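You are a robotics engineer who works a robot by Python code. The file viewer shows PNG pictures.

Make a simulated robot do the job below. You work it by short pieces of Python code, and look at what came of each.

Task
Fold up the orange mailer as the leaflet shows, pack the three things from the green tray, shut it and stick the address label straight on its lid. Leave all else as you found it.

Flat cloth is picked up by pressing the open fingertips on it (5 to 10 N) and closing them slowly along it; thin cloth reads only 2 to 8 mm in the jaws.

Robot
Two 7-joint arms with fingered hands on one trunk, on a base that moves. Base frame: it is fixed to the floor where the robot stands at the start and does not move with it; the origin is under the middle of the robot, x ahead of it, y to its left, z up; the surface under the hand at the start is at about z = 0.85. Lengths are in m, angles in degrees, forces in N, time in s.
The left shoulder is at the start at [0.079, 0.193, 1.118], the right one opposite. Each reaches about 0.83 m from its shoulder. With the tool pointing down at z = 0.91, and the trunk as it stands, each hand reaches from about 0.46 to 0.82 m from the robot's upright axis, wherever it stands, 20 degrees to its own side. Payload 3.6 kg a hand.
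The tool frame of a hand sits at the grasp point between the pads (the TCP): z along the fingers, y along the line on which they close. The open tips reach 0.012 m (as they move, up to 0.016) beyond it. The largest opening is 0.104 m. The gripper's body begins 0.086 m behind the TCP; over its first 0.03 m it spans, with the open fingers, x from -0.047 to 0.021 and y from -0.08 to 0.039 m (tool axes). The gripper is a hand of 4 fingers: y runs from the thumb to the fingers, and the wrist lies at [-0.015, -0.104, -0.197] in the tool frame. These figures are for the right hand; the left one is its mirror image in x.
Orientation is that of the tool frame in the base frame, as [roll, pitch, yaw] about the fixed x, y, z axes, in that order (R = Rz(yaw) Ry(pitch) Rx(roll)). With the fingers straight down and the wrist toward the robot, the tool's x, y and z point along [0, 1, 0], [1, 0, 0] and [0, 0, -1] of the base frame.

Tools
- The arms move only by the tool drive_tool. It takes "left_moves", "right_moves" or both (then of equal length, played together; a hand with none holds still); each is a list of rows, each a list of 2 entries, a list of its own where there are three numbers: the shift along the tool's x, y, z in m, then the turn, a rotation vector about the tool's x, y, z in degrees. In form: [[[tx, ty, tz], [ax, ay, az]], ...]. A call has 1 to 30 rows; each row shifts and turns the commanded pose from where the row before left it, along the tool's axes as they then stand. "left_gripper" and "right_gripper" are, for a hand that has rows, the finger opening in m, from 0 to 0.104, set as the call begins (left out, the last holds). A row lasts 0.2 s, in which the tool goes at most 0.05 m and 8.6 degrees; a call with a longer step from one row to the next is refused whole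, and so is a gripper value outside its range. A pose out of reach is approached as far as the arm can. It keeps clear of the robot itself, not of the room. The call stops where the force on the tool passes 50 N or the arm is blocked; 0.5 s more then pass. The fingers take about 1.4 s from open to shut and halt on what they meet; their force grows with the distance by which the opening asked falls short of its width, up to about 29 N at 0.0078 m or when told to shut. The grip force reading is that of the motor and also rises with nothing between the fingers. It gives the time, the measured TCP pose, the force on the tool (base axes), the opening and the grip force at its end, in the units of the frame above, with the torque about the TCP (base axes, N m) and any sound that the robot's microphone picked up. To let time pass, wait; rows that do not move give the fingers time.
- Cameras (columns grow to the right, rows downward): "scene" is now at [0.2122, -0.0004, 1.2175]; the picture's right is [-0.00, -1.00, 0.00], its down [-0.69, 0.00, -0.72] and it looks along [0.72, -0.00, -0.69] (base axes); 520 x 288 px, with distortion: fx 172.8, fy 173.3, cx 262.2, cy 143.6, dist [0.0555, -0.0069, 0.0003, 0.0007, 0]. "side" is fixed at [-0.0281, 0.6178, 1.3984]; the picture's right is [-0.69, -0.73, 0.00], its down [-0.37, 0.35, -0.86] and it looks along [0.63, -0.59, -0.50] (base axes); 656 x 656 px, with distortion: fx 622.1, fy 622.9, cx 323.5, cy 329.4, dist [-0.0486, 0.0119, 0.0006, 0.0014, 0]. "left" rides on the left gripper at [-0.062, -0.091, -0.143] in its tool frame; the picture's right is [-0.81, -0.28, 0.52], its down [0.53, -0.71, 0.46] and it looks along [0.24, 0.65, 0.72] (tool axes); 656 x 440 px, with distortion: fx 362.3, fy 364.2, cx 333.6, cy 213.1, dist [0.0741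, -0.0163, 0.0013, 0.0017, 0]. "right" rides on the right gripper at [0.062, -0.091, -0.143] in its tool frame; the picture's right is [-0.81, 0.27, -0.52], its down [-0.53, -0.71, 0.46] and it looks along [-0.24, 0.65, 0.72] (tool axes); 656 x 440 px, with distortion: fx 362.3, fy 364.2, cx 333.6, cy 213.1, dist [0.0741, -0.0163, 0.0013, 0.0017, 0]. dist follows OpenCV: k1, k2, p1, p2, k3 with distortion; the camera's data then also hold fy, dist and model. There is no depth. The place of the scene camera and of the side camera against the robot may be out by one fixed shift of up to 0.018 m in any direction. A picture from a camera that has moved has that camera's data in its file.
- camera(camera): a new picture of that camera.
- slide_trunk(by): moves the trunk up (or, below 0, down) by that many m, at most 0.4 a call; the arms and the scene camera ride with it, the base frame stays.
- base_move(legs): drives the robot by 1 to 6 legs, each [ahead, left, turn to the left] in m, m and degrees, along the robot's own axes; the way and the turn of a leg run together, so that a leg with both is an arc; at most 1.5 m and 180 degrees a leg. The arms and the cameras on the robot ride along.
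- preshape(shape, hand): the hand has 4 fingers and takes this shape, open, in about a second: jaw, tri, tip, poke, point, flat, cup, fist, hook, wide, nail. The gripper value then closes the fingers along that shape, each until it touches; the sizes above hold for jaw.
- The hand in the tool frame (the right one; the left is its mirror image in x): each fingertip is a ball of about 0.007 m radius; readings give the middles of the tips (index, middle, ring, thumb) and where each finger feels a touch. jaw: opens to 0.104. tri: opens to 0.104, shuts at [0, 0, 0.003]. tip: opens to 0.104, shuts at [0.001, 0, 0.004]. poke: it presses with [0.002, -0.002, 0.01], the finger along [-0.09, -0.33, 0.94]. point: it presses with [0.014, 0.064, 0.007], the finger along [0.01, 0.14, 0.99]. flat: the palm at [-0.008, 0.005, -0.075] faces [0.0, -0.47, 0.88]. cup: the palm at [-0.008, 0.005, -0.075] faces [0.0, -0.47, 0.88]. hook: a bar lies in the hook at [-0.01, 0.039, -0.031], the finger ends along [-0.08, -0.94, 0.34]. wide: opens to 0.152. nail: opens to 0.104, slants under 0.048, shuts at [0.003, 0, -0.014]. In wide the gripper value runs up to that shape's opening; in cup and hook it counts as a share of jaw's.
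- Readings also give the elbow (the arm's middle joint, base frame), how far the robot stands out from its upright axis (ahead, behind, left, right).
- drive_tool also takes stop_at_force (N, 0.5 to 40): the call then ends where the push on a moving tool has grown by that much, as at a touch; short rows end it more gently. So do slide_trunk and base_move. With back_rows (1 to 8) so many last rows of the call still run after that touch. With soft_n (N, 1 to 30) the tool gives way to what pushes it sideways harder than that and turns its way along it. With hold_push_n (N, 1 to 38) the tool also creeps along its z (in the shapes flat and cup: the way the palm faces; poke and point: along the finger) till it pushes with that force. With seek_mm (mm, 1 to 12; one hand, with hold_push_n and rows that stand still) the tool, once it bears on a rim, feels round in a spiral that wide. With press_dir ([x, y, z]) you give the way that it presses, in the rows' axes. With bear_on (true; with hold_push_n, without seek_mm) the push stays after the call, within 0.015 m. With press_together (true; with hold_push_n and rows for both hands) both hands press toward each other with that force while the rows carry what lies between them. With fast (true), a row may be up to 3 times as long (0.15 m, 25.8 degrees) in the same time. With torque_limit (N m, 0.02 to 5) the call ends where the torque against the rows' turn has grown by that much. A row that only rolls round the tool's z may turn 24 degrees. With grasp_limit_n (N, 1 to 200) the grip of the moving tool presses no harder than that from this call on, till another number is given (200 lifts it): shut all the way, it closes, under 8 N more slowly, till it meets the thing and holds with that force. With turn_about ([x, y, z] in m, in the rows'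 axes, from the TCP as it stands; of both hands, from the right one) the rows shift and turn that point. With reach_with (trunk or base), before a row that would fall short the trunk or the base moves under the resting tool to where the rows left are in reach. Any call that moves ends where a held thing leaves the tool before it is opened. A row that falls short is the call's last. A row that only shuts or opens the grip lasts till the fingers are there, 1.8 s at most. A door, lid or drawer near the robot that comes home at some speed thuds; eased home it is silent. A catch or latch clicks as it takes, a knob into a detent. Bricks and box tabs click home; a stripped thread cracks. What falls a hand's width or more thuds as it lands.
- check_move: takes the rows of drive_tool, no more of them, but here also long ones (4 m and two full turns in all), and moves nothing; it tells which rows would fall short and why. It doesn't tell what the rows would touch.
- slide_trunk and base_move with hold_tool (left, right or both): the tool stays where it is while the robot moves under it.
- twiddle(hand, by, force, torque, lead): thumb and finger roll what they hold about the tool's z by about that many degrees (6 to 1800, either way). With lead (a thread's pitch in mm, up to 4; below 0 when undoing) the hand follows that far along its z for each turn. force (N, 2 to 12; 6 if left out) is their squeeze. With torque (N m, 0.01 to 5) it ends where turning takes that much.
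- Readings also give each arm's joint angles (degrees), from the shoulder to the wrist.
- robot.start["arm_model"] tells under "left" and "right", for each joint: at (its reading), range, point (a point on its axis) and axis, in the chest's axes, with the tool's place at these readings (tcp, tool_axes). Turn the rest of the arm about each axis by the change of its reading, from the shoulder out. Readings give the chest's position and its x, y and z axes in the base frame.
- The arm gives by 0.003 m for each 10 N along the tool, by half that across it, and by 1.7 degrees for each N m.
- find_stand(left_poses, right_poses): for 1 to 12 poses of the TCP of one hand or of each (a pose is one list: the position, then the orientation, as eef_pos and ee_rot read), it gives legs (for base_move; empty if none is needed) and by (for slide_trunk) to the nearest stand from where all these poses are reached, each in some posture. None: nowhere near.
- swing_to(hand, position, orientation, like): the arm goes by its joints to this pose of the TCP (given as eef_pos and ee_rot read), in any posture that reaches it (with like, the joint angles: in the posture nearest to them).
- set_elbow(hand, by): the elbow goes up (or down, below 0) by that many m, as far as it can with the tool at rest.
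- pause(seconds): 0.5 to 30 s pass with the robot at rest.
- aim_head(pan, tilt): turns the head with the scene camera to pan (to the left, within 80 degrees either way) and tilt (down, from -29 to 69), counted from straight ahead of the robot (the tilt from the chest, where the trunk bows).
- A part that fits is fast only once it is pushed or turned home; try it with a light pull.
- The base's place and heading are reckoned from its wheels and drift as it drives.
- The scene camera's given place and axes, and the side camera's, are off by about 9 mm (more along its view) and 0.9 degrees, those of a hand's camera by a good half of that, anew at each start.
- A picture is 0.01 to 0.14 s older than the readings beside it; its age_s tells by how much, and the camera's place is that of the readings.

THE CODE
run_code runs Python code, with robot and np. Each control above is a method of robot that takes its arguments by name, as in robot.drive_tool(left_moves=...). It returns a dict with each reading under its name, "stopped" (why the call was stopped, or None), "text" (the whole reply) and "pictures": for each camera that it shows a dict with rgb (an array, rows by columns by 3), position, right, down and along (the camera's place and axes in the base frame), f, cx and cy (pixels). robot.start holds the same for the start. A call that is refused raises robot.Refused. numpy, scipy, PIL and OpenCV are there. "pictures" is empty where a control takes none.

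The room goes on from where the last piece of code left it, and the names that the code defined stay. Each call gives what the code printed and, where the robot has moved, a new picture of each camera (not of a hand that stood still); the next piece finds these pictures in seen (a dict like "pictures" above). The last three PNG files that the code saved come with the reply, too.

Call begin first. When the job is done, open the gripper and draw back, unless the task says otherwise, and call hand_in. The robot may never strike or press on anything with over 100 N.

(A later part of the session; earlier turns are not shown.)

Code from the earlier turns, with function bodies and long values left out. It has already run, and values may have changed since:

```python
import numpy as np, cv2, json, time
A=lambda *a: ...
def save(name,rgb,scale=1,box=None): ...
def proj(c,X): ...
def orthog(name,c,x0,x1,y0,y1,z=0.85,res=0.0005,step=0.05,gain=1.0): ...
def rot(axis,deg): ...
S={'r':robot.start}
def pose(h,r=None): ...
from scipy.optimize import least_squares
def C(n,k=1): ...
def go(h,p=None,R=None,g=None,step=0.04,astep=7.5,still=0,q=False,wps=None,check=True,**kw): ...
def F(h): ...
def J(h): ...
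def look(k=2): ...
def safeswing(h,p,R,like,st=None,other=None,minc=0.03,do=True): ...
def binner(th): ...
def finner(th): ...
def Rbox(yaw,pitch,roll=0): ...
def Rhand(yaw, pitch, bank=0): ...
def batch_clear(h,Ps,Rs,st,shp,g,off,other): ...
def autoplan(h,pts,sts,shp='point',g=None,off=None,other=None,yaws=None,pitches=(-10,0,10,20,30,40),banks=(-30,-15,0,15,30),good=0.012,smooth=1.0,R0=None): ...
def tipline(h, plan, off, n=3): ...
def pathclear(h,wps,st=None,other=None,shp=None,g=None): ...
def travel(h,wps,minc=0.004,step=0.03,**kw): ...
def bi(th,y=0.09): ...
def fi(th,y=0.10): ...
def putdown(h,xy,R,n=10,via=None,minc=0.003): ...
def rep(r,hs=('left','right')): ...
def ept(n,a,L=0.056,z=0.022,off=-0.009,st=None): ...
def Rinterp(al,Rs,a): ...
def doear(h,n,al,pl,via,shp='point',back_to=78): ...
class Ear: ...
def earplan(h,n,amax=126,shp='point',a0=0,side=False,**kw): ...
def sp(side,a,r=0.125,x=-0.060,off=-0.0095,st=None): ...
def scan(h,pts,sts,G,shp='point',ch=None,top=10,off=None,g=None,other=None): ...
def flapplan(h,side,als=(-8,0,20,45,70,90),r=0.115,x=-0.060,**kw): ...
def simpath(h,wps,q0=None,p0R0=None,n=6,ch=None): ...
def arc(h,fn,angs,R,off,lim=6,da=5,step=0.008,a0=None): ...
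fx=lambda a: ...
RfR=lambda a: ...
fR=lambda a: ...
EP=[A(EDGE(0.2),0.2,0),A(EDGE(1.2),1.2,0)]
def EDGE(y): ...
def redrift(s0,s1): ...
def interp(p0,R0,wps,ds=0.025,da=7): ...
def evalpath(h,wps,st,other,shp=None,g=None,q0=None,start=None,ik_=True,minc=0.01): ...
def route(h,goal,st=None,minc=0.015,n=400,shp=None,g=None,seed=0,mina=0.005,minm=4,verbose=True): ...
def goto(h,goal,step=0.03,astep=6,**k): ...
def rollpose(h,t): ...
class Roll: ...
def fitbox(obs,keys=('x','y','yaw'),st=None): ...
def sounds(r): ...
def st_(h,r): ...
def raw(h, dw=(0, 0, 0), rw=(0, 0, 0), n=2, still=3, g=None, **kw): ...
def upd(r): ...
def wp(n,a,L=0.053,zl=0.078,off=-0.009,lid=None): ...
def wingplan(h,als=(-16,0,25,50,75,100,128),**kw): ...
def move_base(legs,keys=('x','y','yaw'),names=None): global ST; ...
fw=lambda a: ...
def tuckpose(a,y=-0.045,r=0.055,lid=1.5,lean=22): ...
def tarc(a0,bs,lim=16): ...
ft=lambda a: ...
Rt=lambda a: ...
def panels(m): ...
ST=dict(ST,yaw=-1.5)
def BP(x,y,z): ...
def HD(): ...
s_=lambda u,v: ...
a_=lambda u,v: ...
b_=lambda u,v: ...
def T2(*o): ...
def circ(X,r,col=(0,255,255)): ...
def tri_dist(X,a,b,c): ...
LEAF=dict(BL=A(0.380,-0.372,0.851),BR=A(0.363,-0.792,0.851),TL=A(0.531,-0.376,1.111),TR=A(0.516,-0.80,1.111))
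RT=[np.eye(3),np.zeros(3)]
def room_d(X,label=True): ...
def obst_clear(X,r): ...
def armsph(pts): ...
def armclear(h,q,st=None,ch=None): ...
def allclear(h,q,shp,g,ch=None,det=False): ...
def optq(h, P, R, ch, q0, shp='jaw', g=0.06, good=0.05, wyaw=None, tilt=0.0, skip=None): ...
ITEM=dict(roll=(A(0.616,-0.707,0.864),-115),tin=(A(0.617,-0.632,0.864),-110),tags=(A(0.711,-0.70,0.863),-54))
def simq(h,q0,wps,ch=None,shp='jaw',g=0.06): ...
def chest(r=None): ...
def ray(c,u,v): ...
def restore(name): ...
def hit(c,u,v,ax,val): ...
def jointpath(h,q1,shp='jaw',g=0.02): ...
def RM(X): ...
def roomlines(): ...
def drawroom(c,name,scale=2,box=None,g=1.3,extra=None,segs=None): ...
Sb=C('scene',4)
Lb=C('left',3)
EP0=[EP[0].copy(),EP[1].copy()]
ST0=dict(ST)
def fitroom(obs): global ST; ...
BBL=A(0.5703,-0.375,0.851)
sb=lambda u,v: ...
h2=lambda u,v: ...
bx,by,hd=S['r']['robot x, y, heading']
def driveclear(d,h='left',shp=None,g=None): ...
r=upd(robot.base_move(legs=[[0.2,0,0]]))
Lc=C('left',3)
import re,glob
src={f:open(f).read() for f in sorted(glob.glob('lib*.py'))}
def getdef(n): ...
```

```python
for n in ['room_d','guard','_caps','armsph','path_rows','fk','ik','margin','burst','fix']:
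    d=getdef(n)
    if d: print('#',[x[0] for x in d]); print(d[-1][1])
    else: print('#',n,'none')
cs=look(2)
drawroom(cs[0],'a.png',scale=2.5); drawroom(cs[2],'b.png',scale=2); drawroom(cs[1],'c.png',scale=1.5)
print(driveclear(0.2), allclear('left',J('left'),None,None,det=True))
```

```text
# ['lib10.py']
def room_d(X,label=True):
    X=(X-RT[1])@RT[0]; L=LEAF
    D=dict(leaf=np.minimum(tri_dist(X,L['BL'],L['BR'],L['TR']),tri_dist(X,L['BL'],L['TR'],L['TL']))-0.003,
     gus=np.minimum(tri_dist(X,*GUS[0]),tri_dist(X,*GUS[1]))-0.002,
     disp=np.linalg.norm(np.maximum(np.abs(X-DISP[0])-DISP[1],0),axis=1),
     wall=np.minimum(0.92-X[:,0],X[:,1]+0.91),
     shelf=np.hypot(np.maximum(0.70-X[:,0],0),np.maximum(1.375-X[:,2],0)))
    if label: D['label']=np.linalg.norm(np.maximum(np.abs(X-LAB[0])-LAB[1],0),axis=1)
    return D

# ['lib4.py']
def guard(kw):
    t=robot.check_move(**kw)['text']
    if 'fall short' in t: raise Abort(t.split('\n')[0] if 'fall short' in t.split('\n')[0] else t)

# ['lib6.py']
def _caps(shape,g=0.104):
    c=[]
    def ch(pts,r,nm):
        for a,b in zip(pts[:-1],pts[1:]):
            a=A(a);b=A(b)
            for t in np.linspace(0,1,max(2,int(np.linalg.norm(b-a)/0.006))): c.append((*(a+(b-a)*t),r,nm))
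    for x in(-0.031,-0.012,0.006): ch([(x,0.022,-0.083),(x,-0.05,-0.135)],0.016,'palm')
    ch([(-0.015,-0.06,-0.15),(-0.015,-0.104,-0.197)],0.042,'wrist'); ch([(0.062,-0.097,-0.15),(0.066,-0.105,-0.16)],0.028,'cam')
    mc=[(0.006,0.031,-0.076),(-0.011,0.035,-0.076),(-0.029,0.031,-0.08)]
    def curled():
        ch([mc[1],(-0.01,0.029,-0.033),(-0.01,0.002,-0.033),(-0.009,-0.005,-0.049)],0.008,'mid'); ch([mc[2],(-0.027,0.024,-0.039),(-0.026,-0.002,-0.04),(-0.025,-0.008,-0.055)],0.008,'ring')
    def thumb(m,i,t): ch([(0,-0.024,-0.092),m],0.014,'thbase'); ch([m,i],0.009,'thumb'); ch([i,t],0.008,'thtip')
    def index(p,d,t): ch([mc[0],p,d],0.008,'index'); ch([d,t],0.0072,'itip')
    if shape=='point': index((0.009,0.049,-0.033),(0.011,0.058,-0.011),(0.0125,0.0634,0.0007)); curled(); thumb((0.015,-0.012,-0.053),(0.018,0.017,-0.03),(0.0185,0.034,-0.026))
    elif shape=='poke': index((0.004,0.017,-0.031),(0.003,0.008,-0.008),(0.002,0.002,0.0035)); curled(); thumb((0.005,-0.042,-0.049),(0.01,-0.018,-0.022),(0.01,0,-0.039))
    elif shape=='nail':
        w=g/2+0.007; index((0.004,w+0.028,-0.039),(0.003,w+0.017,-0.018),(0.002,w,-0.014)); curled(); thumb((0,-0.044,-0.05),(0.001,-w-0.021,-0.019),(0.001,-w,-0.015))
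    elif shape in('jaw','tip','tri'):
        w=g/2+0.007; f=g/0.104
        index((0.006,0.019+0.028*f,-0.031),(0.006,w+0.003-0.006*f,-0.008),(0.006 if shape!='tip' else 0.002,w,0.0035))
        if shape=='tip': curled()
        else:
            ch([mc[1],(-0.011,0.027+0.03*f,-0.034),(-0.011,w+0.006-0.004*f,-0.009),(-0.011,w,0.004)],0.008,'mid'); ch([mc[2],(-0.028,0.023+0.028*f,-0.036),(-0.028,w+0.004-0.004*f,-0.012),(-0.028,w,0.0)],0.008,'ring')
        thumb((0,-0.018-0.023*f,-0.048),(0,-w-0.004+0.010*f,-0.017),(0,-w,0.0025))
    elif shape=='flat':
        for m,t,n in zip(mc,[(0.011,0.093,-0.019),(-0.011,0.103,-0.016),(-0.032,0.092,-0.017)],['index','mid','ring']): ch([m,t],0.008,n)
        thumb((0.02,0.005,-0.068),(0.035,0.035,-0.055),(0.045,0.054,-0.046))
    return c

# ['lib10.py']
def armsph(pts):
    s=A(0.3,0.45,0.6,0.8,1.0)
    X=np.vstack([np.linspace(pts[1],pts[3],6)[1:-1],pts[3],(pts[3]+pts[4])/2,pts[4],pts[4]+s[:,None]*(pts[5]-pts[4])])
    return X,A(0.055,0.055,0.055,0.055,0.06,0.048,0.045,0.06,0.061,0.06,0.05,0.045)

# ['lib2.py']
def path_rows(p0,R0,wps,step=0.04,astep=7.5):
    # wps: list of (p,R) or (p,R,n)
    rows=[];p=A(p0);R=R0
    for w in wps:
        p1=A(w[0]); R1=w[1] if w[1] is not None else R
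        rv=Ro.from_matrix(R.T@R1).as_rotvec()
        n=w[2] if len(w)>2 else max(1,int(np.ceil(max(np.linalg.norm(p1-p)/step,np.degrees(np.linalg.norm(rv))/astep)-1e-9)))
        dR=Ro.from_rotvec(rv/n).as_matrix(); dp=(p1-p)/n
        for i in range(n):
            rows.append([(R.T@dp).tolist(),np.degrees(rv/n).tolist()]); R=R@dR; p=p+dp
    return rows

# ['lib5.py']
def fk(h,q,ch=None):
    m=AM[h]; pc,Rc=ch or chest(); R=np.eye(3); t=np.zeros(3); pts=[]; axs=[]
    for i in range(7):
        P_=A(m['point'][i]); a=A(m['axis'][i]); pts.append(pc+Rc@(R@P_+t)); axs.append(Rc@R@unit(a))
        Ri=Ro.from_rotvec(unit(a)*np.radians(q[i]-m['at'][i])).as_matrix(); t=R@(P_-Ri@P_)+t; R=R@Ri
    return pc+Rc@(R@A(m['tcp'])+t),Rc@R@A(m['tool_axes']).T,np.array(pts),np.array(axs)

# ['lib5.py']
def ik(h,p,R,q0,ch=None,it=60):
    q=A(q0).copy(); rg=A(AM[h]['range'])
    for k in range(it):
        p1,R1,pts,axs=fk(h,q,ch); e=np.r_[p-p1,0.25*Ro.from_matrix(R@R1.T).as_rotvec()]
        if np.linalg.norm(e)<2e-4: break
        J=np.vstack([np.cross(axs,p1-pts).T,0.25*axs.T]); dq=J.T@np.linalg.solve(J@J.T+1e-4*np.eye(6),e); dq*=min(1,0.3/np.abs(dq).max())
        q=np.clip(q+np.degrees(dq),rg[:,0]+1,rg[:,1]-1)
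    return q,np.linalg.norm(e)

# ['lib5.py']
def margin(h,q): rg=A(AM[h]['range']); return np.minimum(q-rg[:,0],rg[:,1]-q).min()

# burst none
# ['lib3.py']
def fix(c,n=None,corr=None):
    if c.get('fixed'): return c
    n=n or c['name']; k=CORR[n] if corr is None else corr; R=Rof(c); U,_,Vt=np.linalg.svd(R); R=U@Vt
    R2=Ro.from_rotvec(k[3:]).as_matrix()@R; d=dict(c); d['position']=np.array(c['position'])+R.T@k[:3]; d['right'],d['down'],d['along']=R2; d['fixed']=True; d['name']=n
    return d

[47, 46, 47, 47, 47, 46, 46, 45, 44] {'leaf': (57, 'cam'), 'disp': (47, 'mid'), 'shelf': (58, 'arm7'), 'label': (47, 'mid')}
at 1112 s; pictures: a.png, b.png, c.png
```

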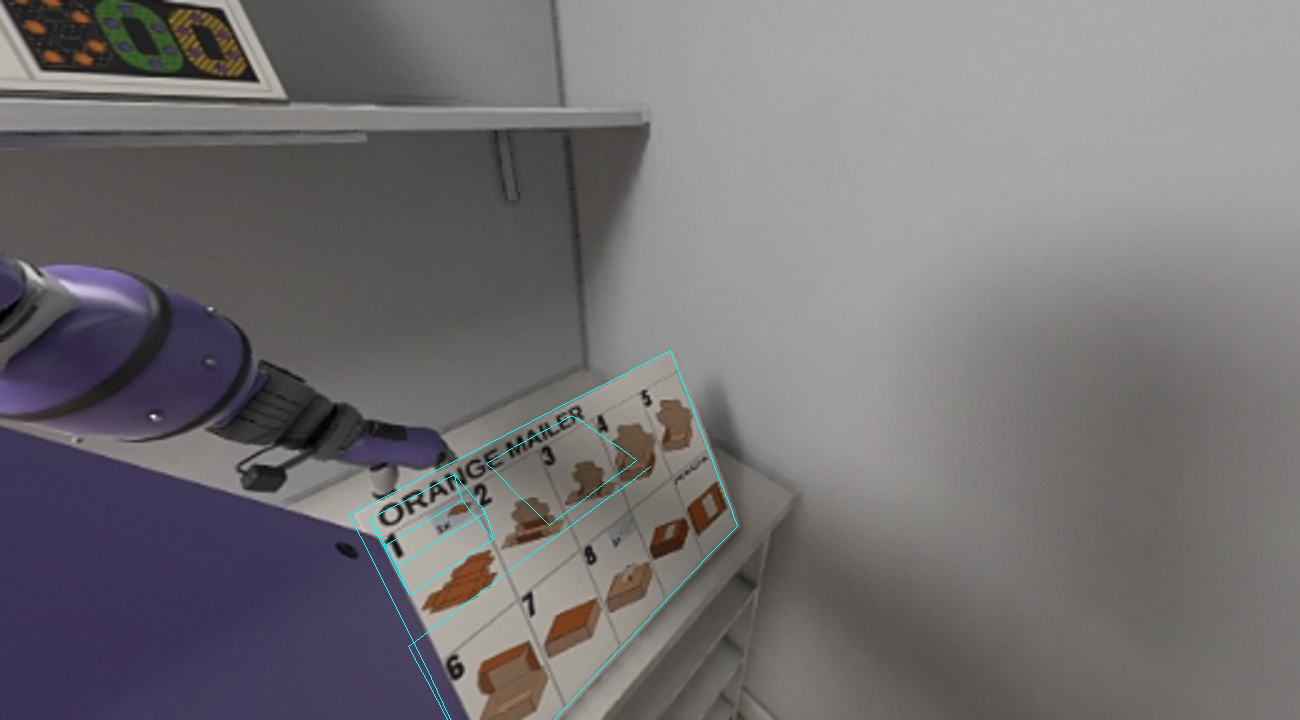

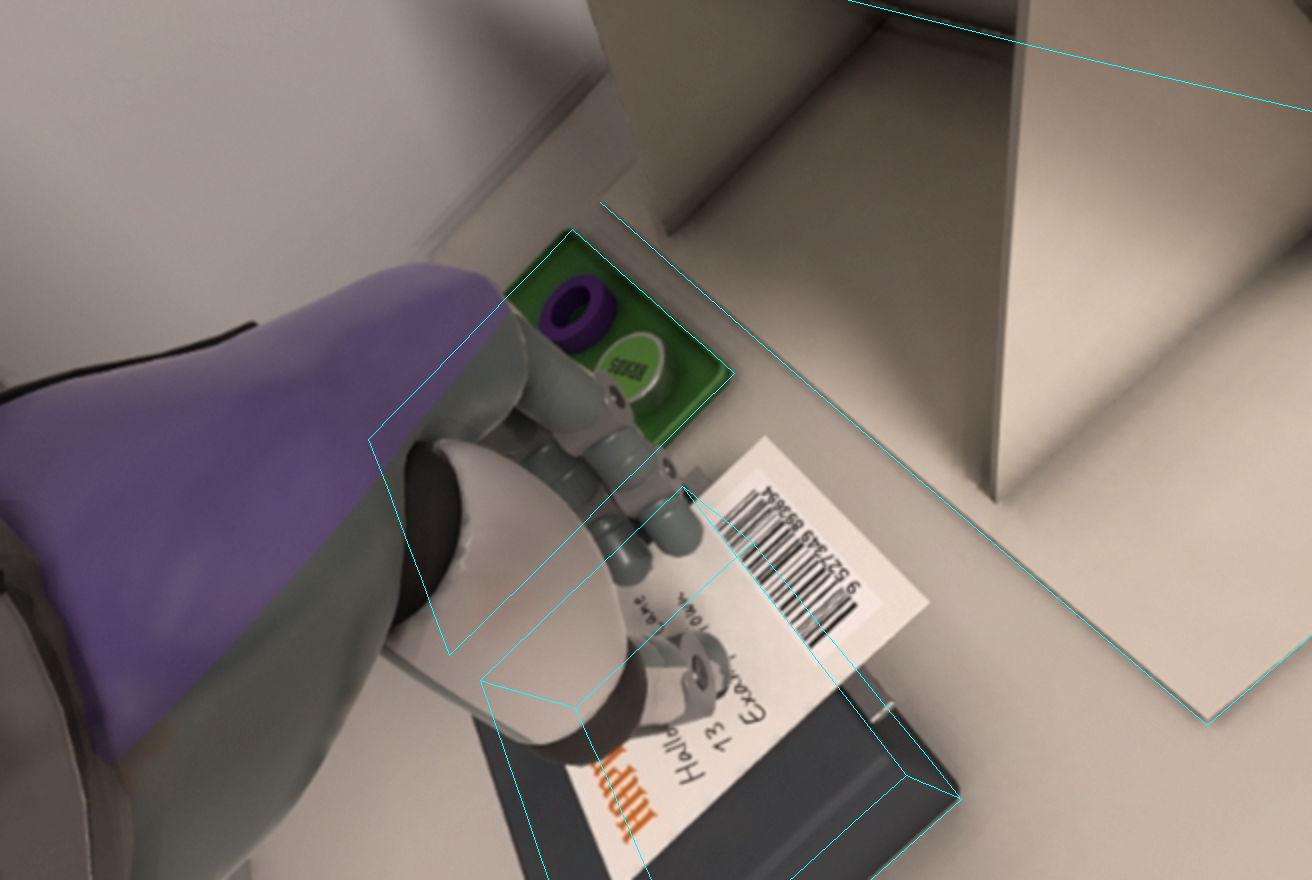

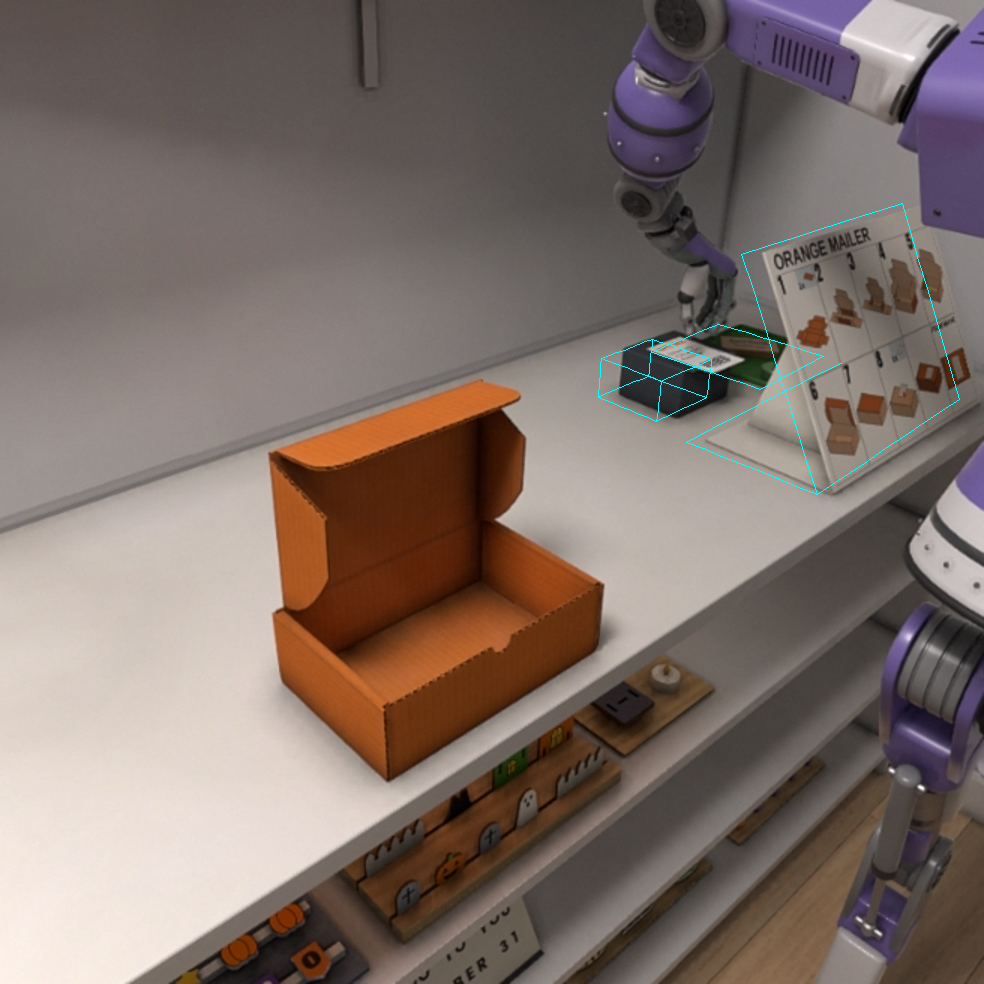

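```python
print(S['r']['robot x, y, heading'], EDGE(A(-0.2,-0.42)))
r=upd(robot.base_move(legs=[[0.1,0,0]],stop_at_force=8)); print(r['robot x, y, heading'],r['stopped'])
print(allclear('left',J('left'),None,None,det=True))
if not r['stopped']:
    r=upd(robot.base_move(legs=[[0.1,0,0]],stop_at_force=8)); print(r['robot x, y, heading'],r['stopped'])
print(allclear('left',J('left'),None,None,det=True), pose('left')[0], J('left'))
cs=look(2)
drawroom(cs[0],'a.png',scale=2.5); drawroom(cs[2],'b.png',scale=2); drawroom(cs[1],'c.png',scale=1.5)
```

```text
[0.062, -0.2196, -91.6] [0.3569 0.355 ]
[0.0615, -0.3183, -91.5] None
{'leaf': (45, 'cam'), 'disp': (48, 'thtip'), 'shelf': (63, 'arm7'), 'label': (52, 'thtip')}
[0.0548, -0.4192, -92.2] None
{'leaf': (43, 'cam'), 'shelf': (66, 'arm7')} [ 0.6477 -0.6201  0.9703] [ 41.  114.1 -91.7  89.2  12.3  33.8  67. ]
at 1117 s; pictures: scene, right, left, side, a.png, b.png, c.png
```

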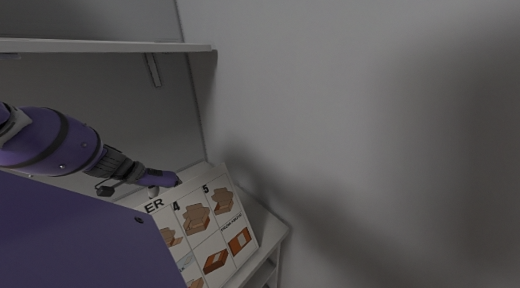

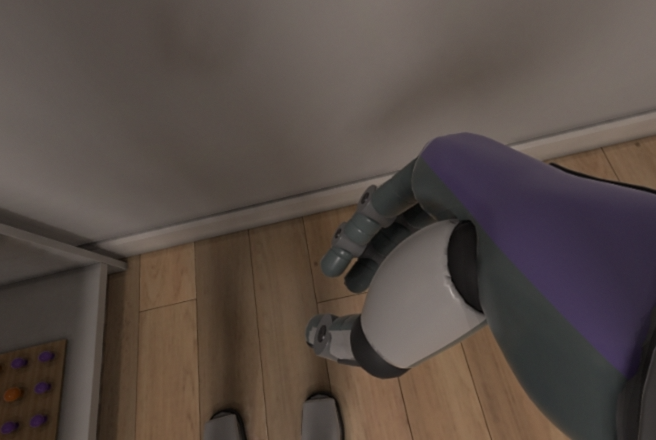

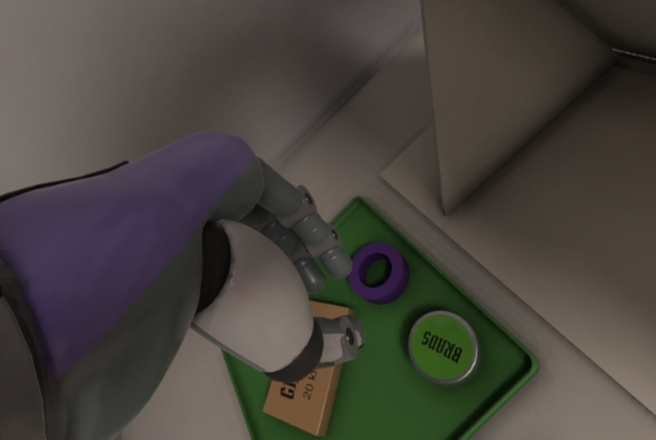

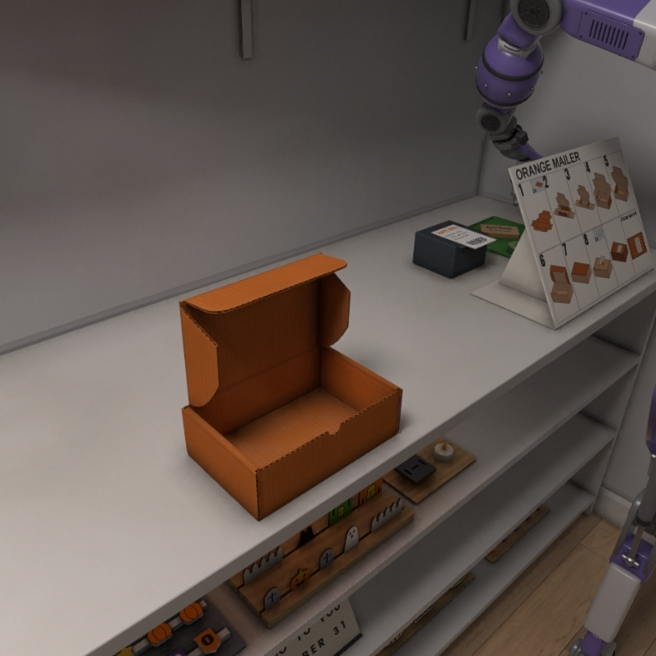

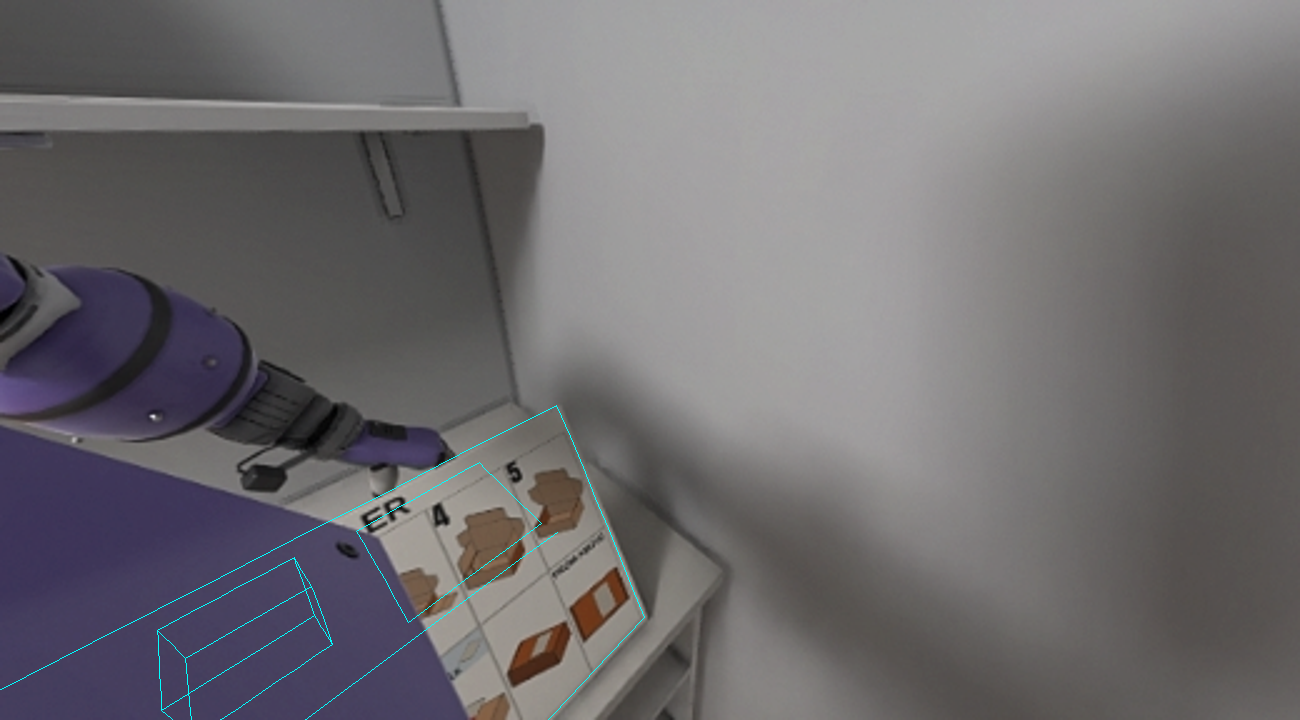

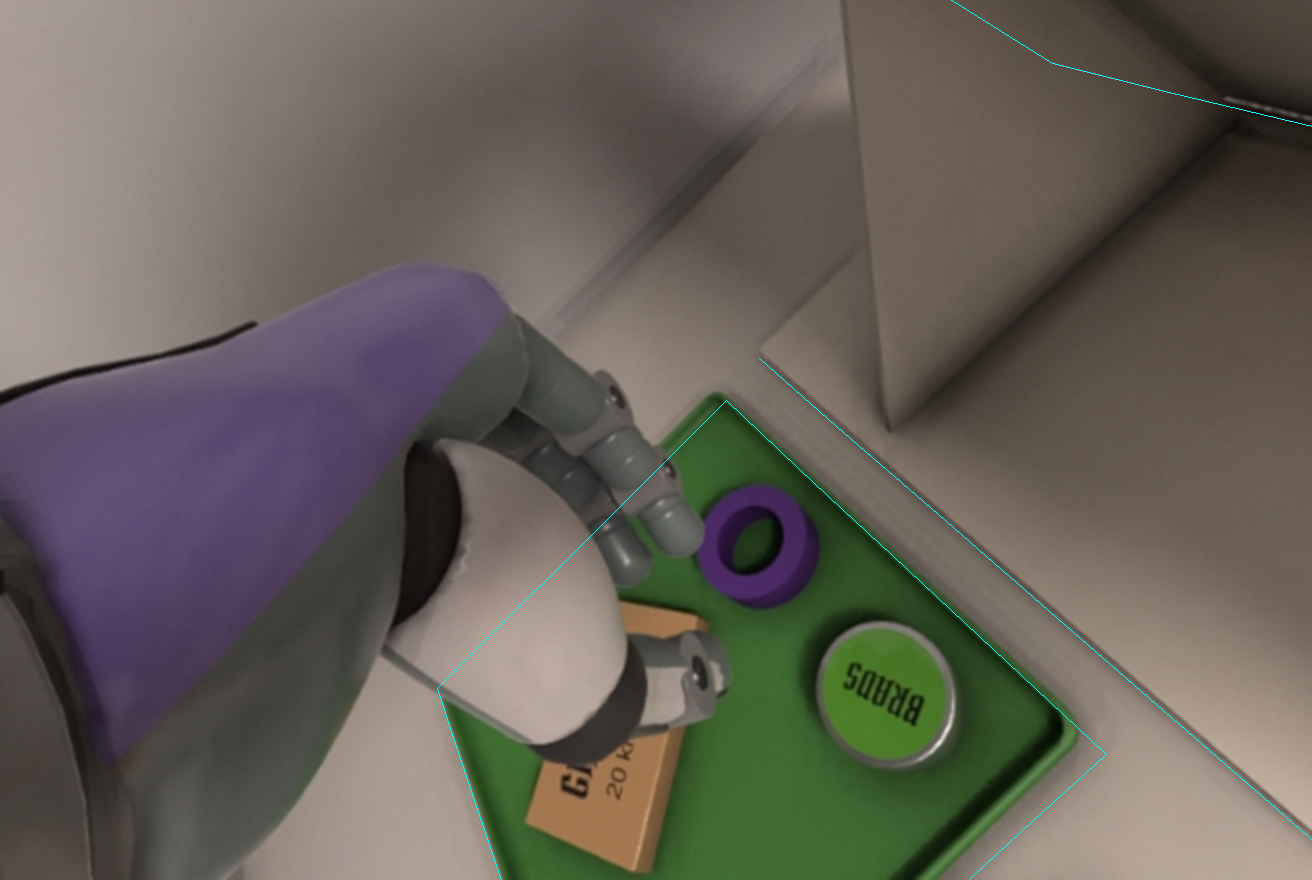

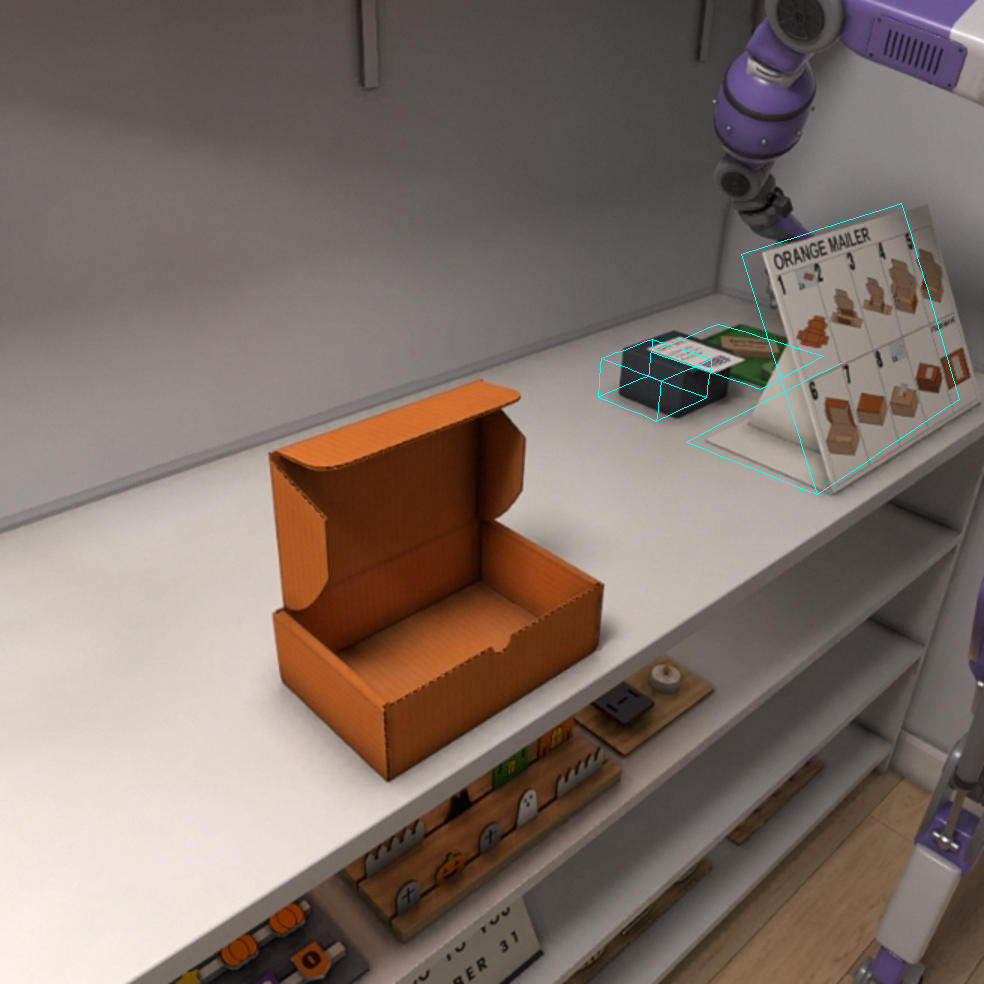

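```python
cA=C('left',3); PC,RC=pose('left'); QC=J('left').copy()
wp_=[(PC+A(0.0,-0.05,-0.03),RC)]
print(simq('left',J('left'),wp_,g=0.02))
go('left',wps=wp_,step=0.02,still=2)
cB=C('left',3)
save('a.png',np.clip(cA['rgb']*1.6,0,255).astype(np.uint8),4,(240,180,560,440)); save('b.png',np.clip(cB['rgb']*1.6,0,255).astype(np.uint8),2)
print(allclear('left',J('left'),None,None,det=True), J('left'))
```

```text
([(36, 73, 41)], array([ 36.5318, 105.7417, -83.8673,  83.1391,   8.0256,  30.7877,  73.1538]))
  left [0.6478, -0.6691, 0.9407] [-179.8, -0.1, -15.6] F [-0.4, 0.3, 0.1] w 0.0208 g 0.0 
{'leaf': (42, 'cam')} [ 36.3 105.7 -83.8  83.    8.5  30.9  72.7]
at 1119 s; pictures: scene, left, side, a.png, b.png
```

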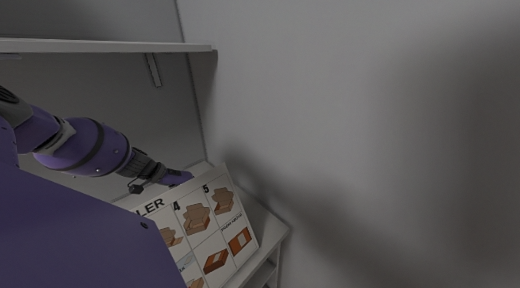

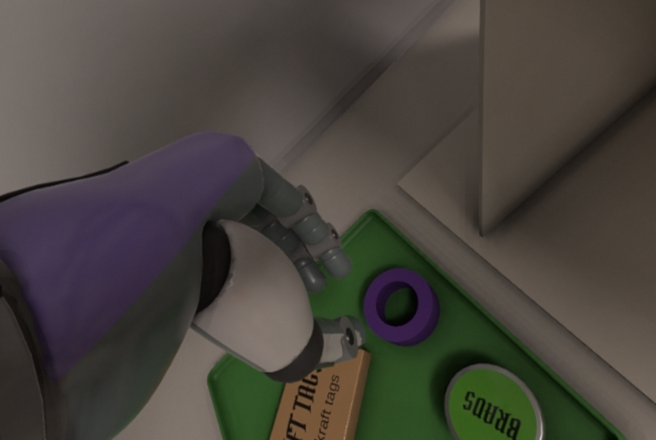

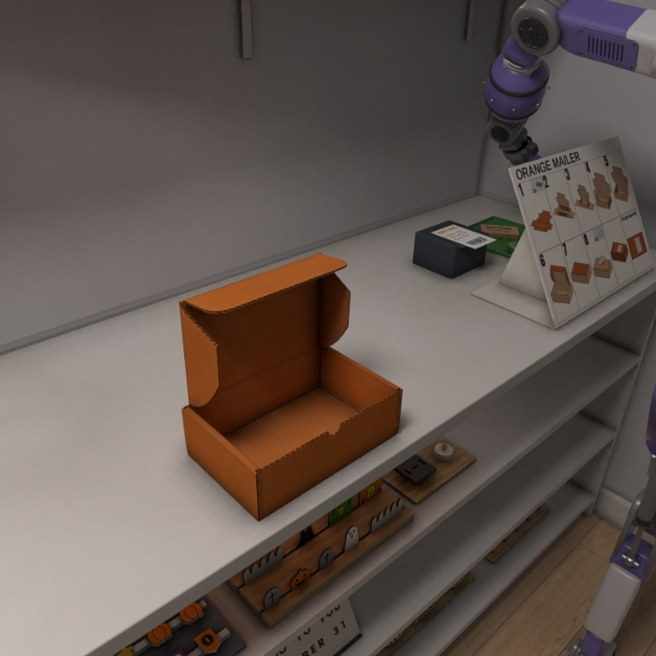

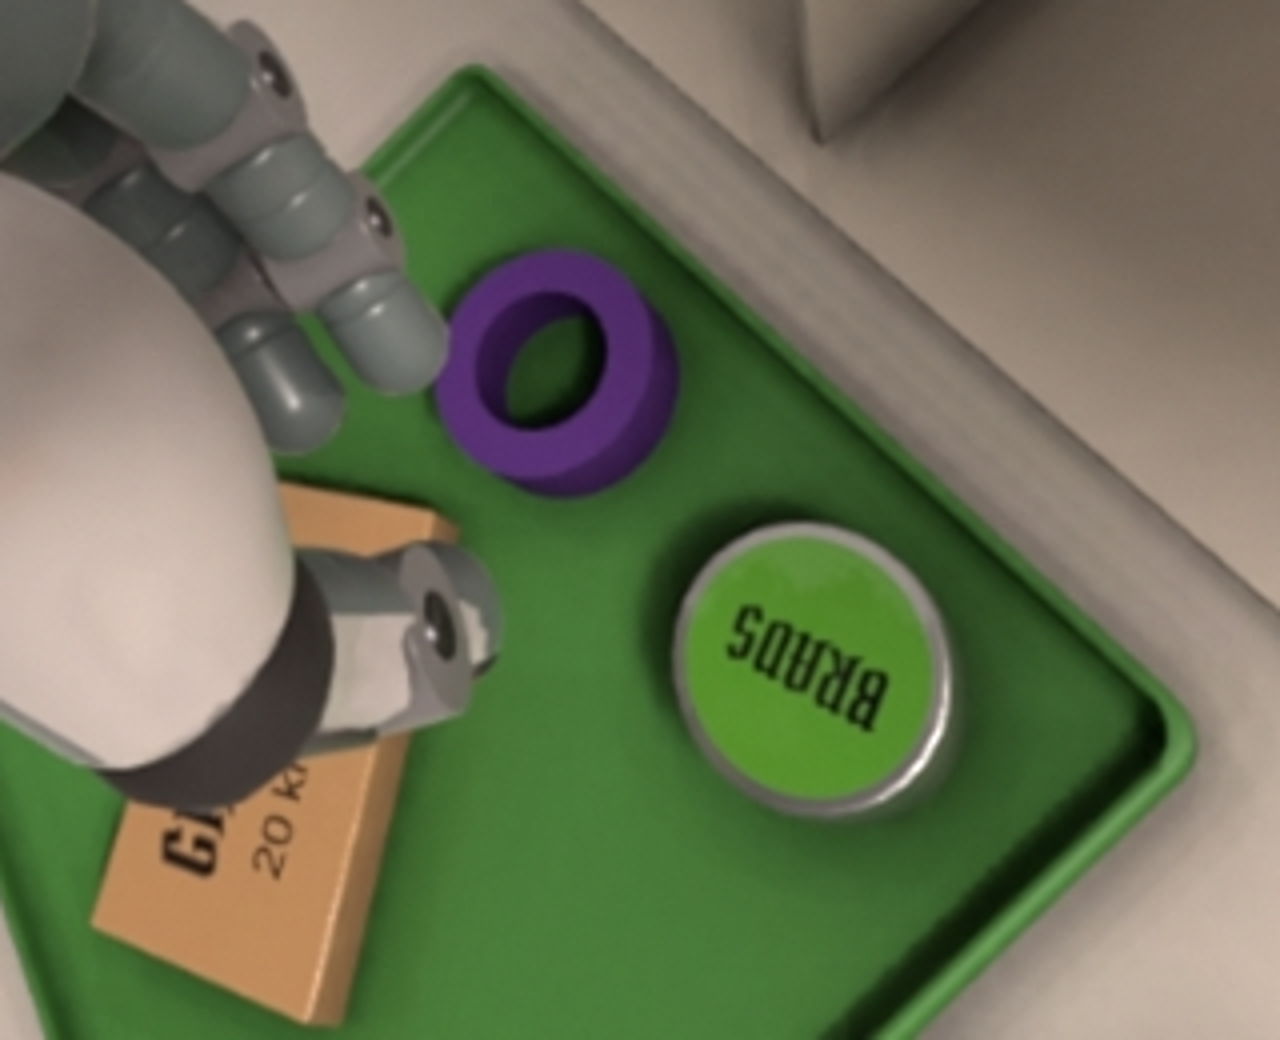

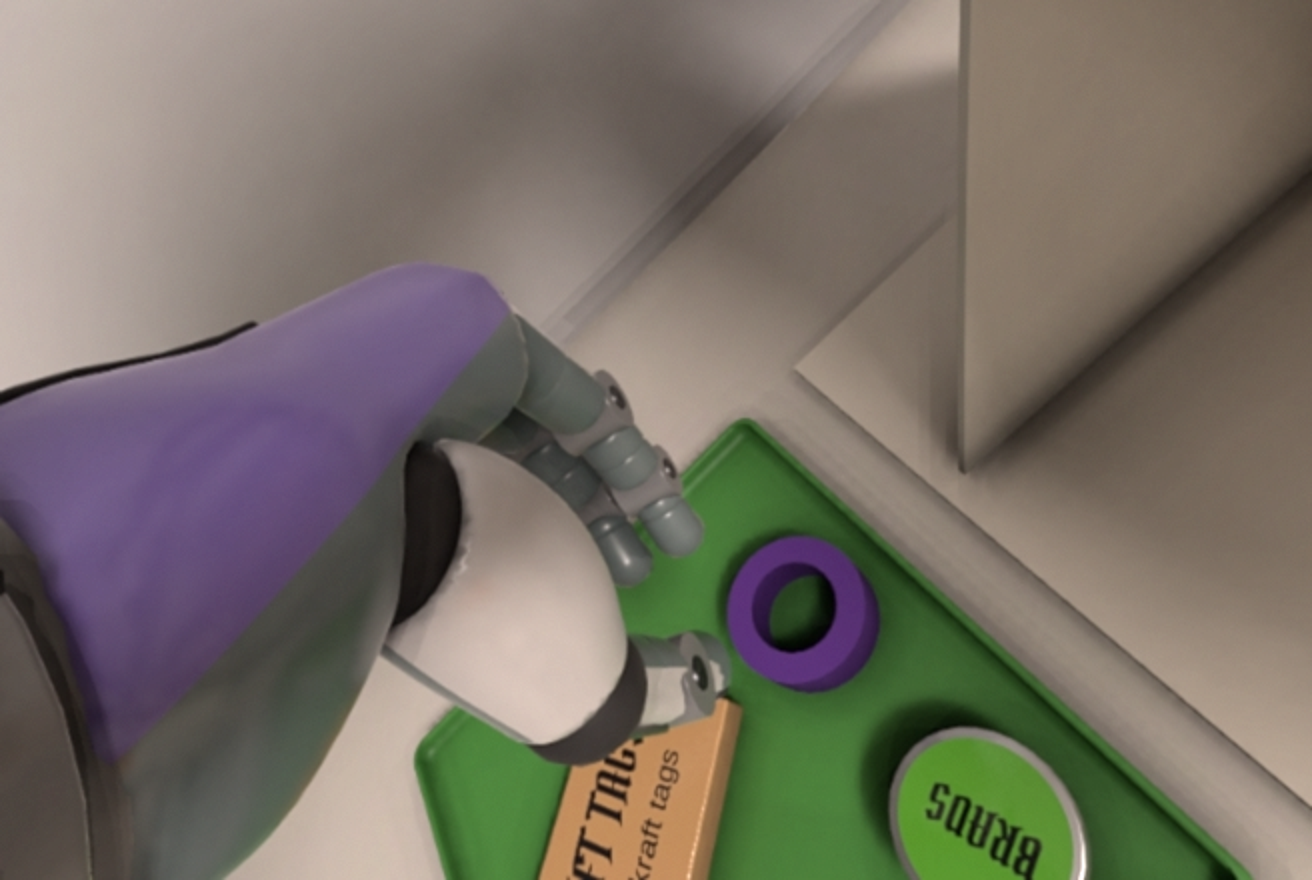

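```python
ua=lambda u,v:(240+(u+0.5)/4-0.5,180+(v+0.5)/4-0.5); ub=lambda u,v:((u+0.5)/2-0.5,(v+0.5)/2-0.5)
def fitcirc(obs,x0):
    def f(x): return np.array([np.hypot(*(hit(c,*uv,2,x[2])[:2]-x[:2]))-x[3] for c,uv in obs])
    s=least_squares(f,x0); return s.x.round(4),(1000*s.fun).round(1)
rollA=[(436,385),(470,290),(560,250),(640,298),(648,375),(600,450),(520,477),(460,450)]
rollB=[(727,612),(745,562),(800,536),(850,560),(866,610),(845,658),(790,676),(745,656)]
print('roll',fitcirc([(cA,ua(*p)) for p in rollA]+[(cB,ub(*p)) for p in rollB],[0.64,-0.68,0.87,0.025]))
inA=[(476,372),(505,310),(560,291),(606,345),(585,405),(525,432)]
inB=[(752,610),(770,572),(802,562),(835,600),(820,640),(785,652)]
print('roll in',fitcirc([(cA,ua(*p)) for p in inA]+[(cB,ub(*p)) for p in inB],[0.64,-0.68,0.87,0.015]))
tinA=[(684,655),(720,570),(800,535),(890,575),(933,670),(900,762),(820,800),(725,755)]
tinB=[(897,805),(915,758),(965,737),(1030,760),(1070,820),(1074,860),(910,860)]
print('tin label',fitcirc([(cA,ua(*p)) for p in tinA]+[(cB,ub(*p)) for p in tinB],[0.63,-0.6,0.87,0.022]))
print('tin outer',[np.round(hit(cA,*ua(*p),2,0.872),4) for p in [(673,655),(800,521),(951,680),(825,817)]])
print('pack corner',T2((cA,ua(433,511)),(cB,ub(724,698))), T2((cA,ua(457,527)),(cB,ub(742,708))))
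print('tray corner',T2((cA,ua(474,64)),(cB,ub(746,419))),'plate',T2((cA,(379.5,175.5)),(cB,ub(795,371))))
for p in [(92,923),(305,1022),(433,511),(280,485)]: print(hit(cA,*ua(*p),2,0.868).round(4))
print(RM(ITEM['roll'][0]),RM(ITEM['tin'][0]),RM(ITEM['tags'][0]))
orthog('a.png',cA,0.56,0.84,-0.80,-0.53,z=0.868,res=0.0003,gain=1.6)
```

```text
roll (array([ 0.635 , -0.6734,  0.8817,  0.0225]), array([-0.1,  0.5,  0.2,  0.3,  0.3,  0.1,  0.1,  0.3,  0.4,  0. , -0.8, -0.5,  0.2,  0.4, -1.1, -0.4]))
roll in (array([ 0.6351, -0.6717,  0.884 ,  0.0137]), array([-0.5, -0.1,  0.7,  0.2, -0. ,  0. ,  0.2, -0.2, -0.2, -0.6, -0.1,  0.4]))
tin label (array([ 0.6342, -0.6015,  0.882 ,  0.019 ]), array([-0.1, -0.1,  0.4,  0.4,  0.4,  0. ,  0.1, -0.5,  0.4, -0. , -0.6, -0.2, -0.2, -0.2,  0.3]))
tin outer [array([ 0.6511, -0.6196,  0.872 ]), array([ 0.6198, -0.6213,  0.872 ]), array([ 0.6195, -0.5886,  0.872 ]), array([ 0.6478, -0.5866,  0.872 ])]
pack corner (array([ 0.6706, -0.6686,  0.8775]), [0.0006, 0.0006]) (array([ 0.6685, -0.6634,  0.8756]), [0.0002, 0.0002])
tray corner (array([ 0.6043, -0.7336,  0.8882]), [0.0006, 0.0006]) plate (array([ 0.5774, -0.7471,  0.8722]), [0.0008, 0.0008])
[ 0.7748 -0.6621  0.868 ]
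[ 0.7425 -0.62    0.868 ]
[ 0.6723 -0.6741  0.868 ]
[ 0.6968 -0.7048  0.868 ]
[ 0.6366 -0.6738  0.864 ] [ 0.6354 -0.5989  0.864 ] [ 0.7313 -0.664   0.863 ]
at 1119 s; pictures: a.png
```

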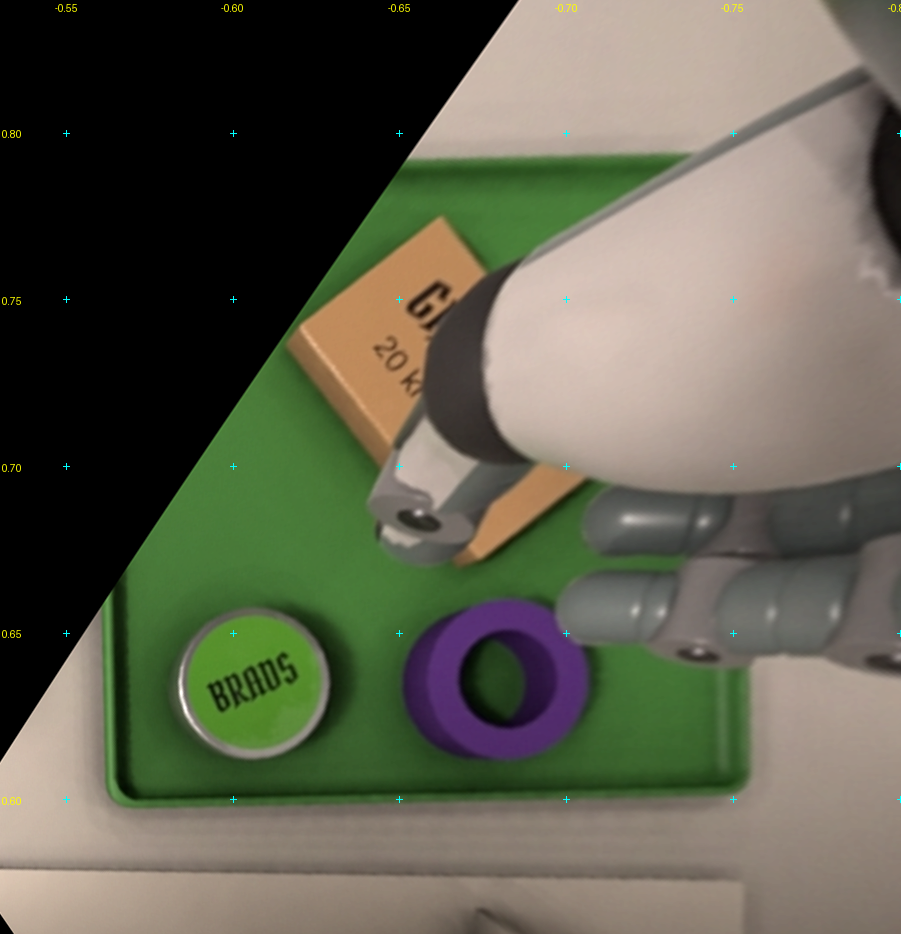

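```python
wp_=[(A(0.715,-0.655,0.94),RC)]
print(simq('left',J('left'),wp_,g=0.02))
go('left',wps=wp_,step=0.02,still=2)
cC=C('left',3)
save('a.png',np.clip(cC['rgb']*1.6,0,255).astype(np.uint8),2)
print(allclear('left',J('left'),None,None,det=True), J('left'))
```

```text
([(43, 80, 64)], array([ 35.7668,  98.8925, -85.6331,  61.255 ,   8.7048,  46.0365,  72.6858]))
  left [0.7151, -0.654, 0.9403] [-179.8, 0.0, -15.6] F [1.1, -0.7, 0.1] w 0.0208 g 0.1 
{} [ 34.9  98.9 -85.1  61.    9.2  46.4  72.5]
at 1120 s; pictures: scene, left, side, a.png
```

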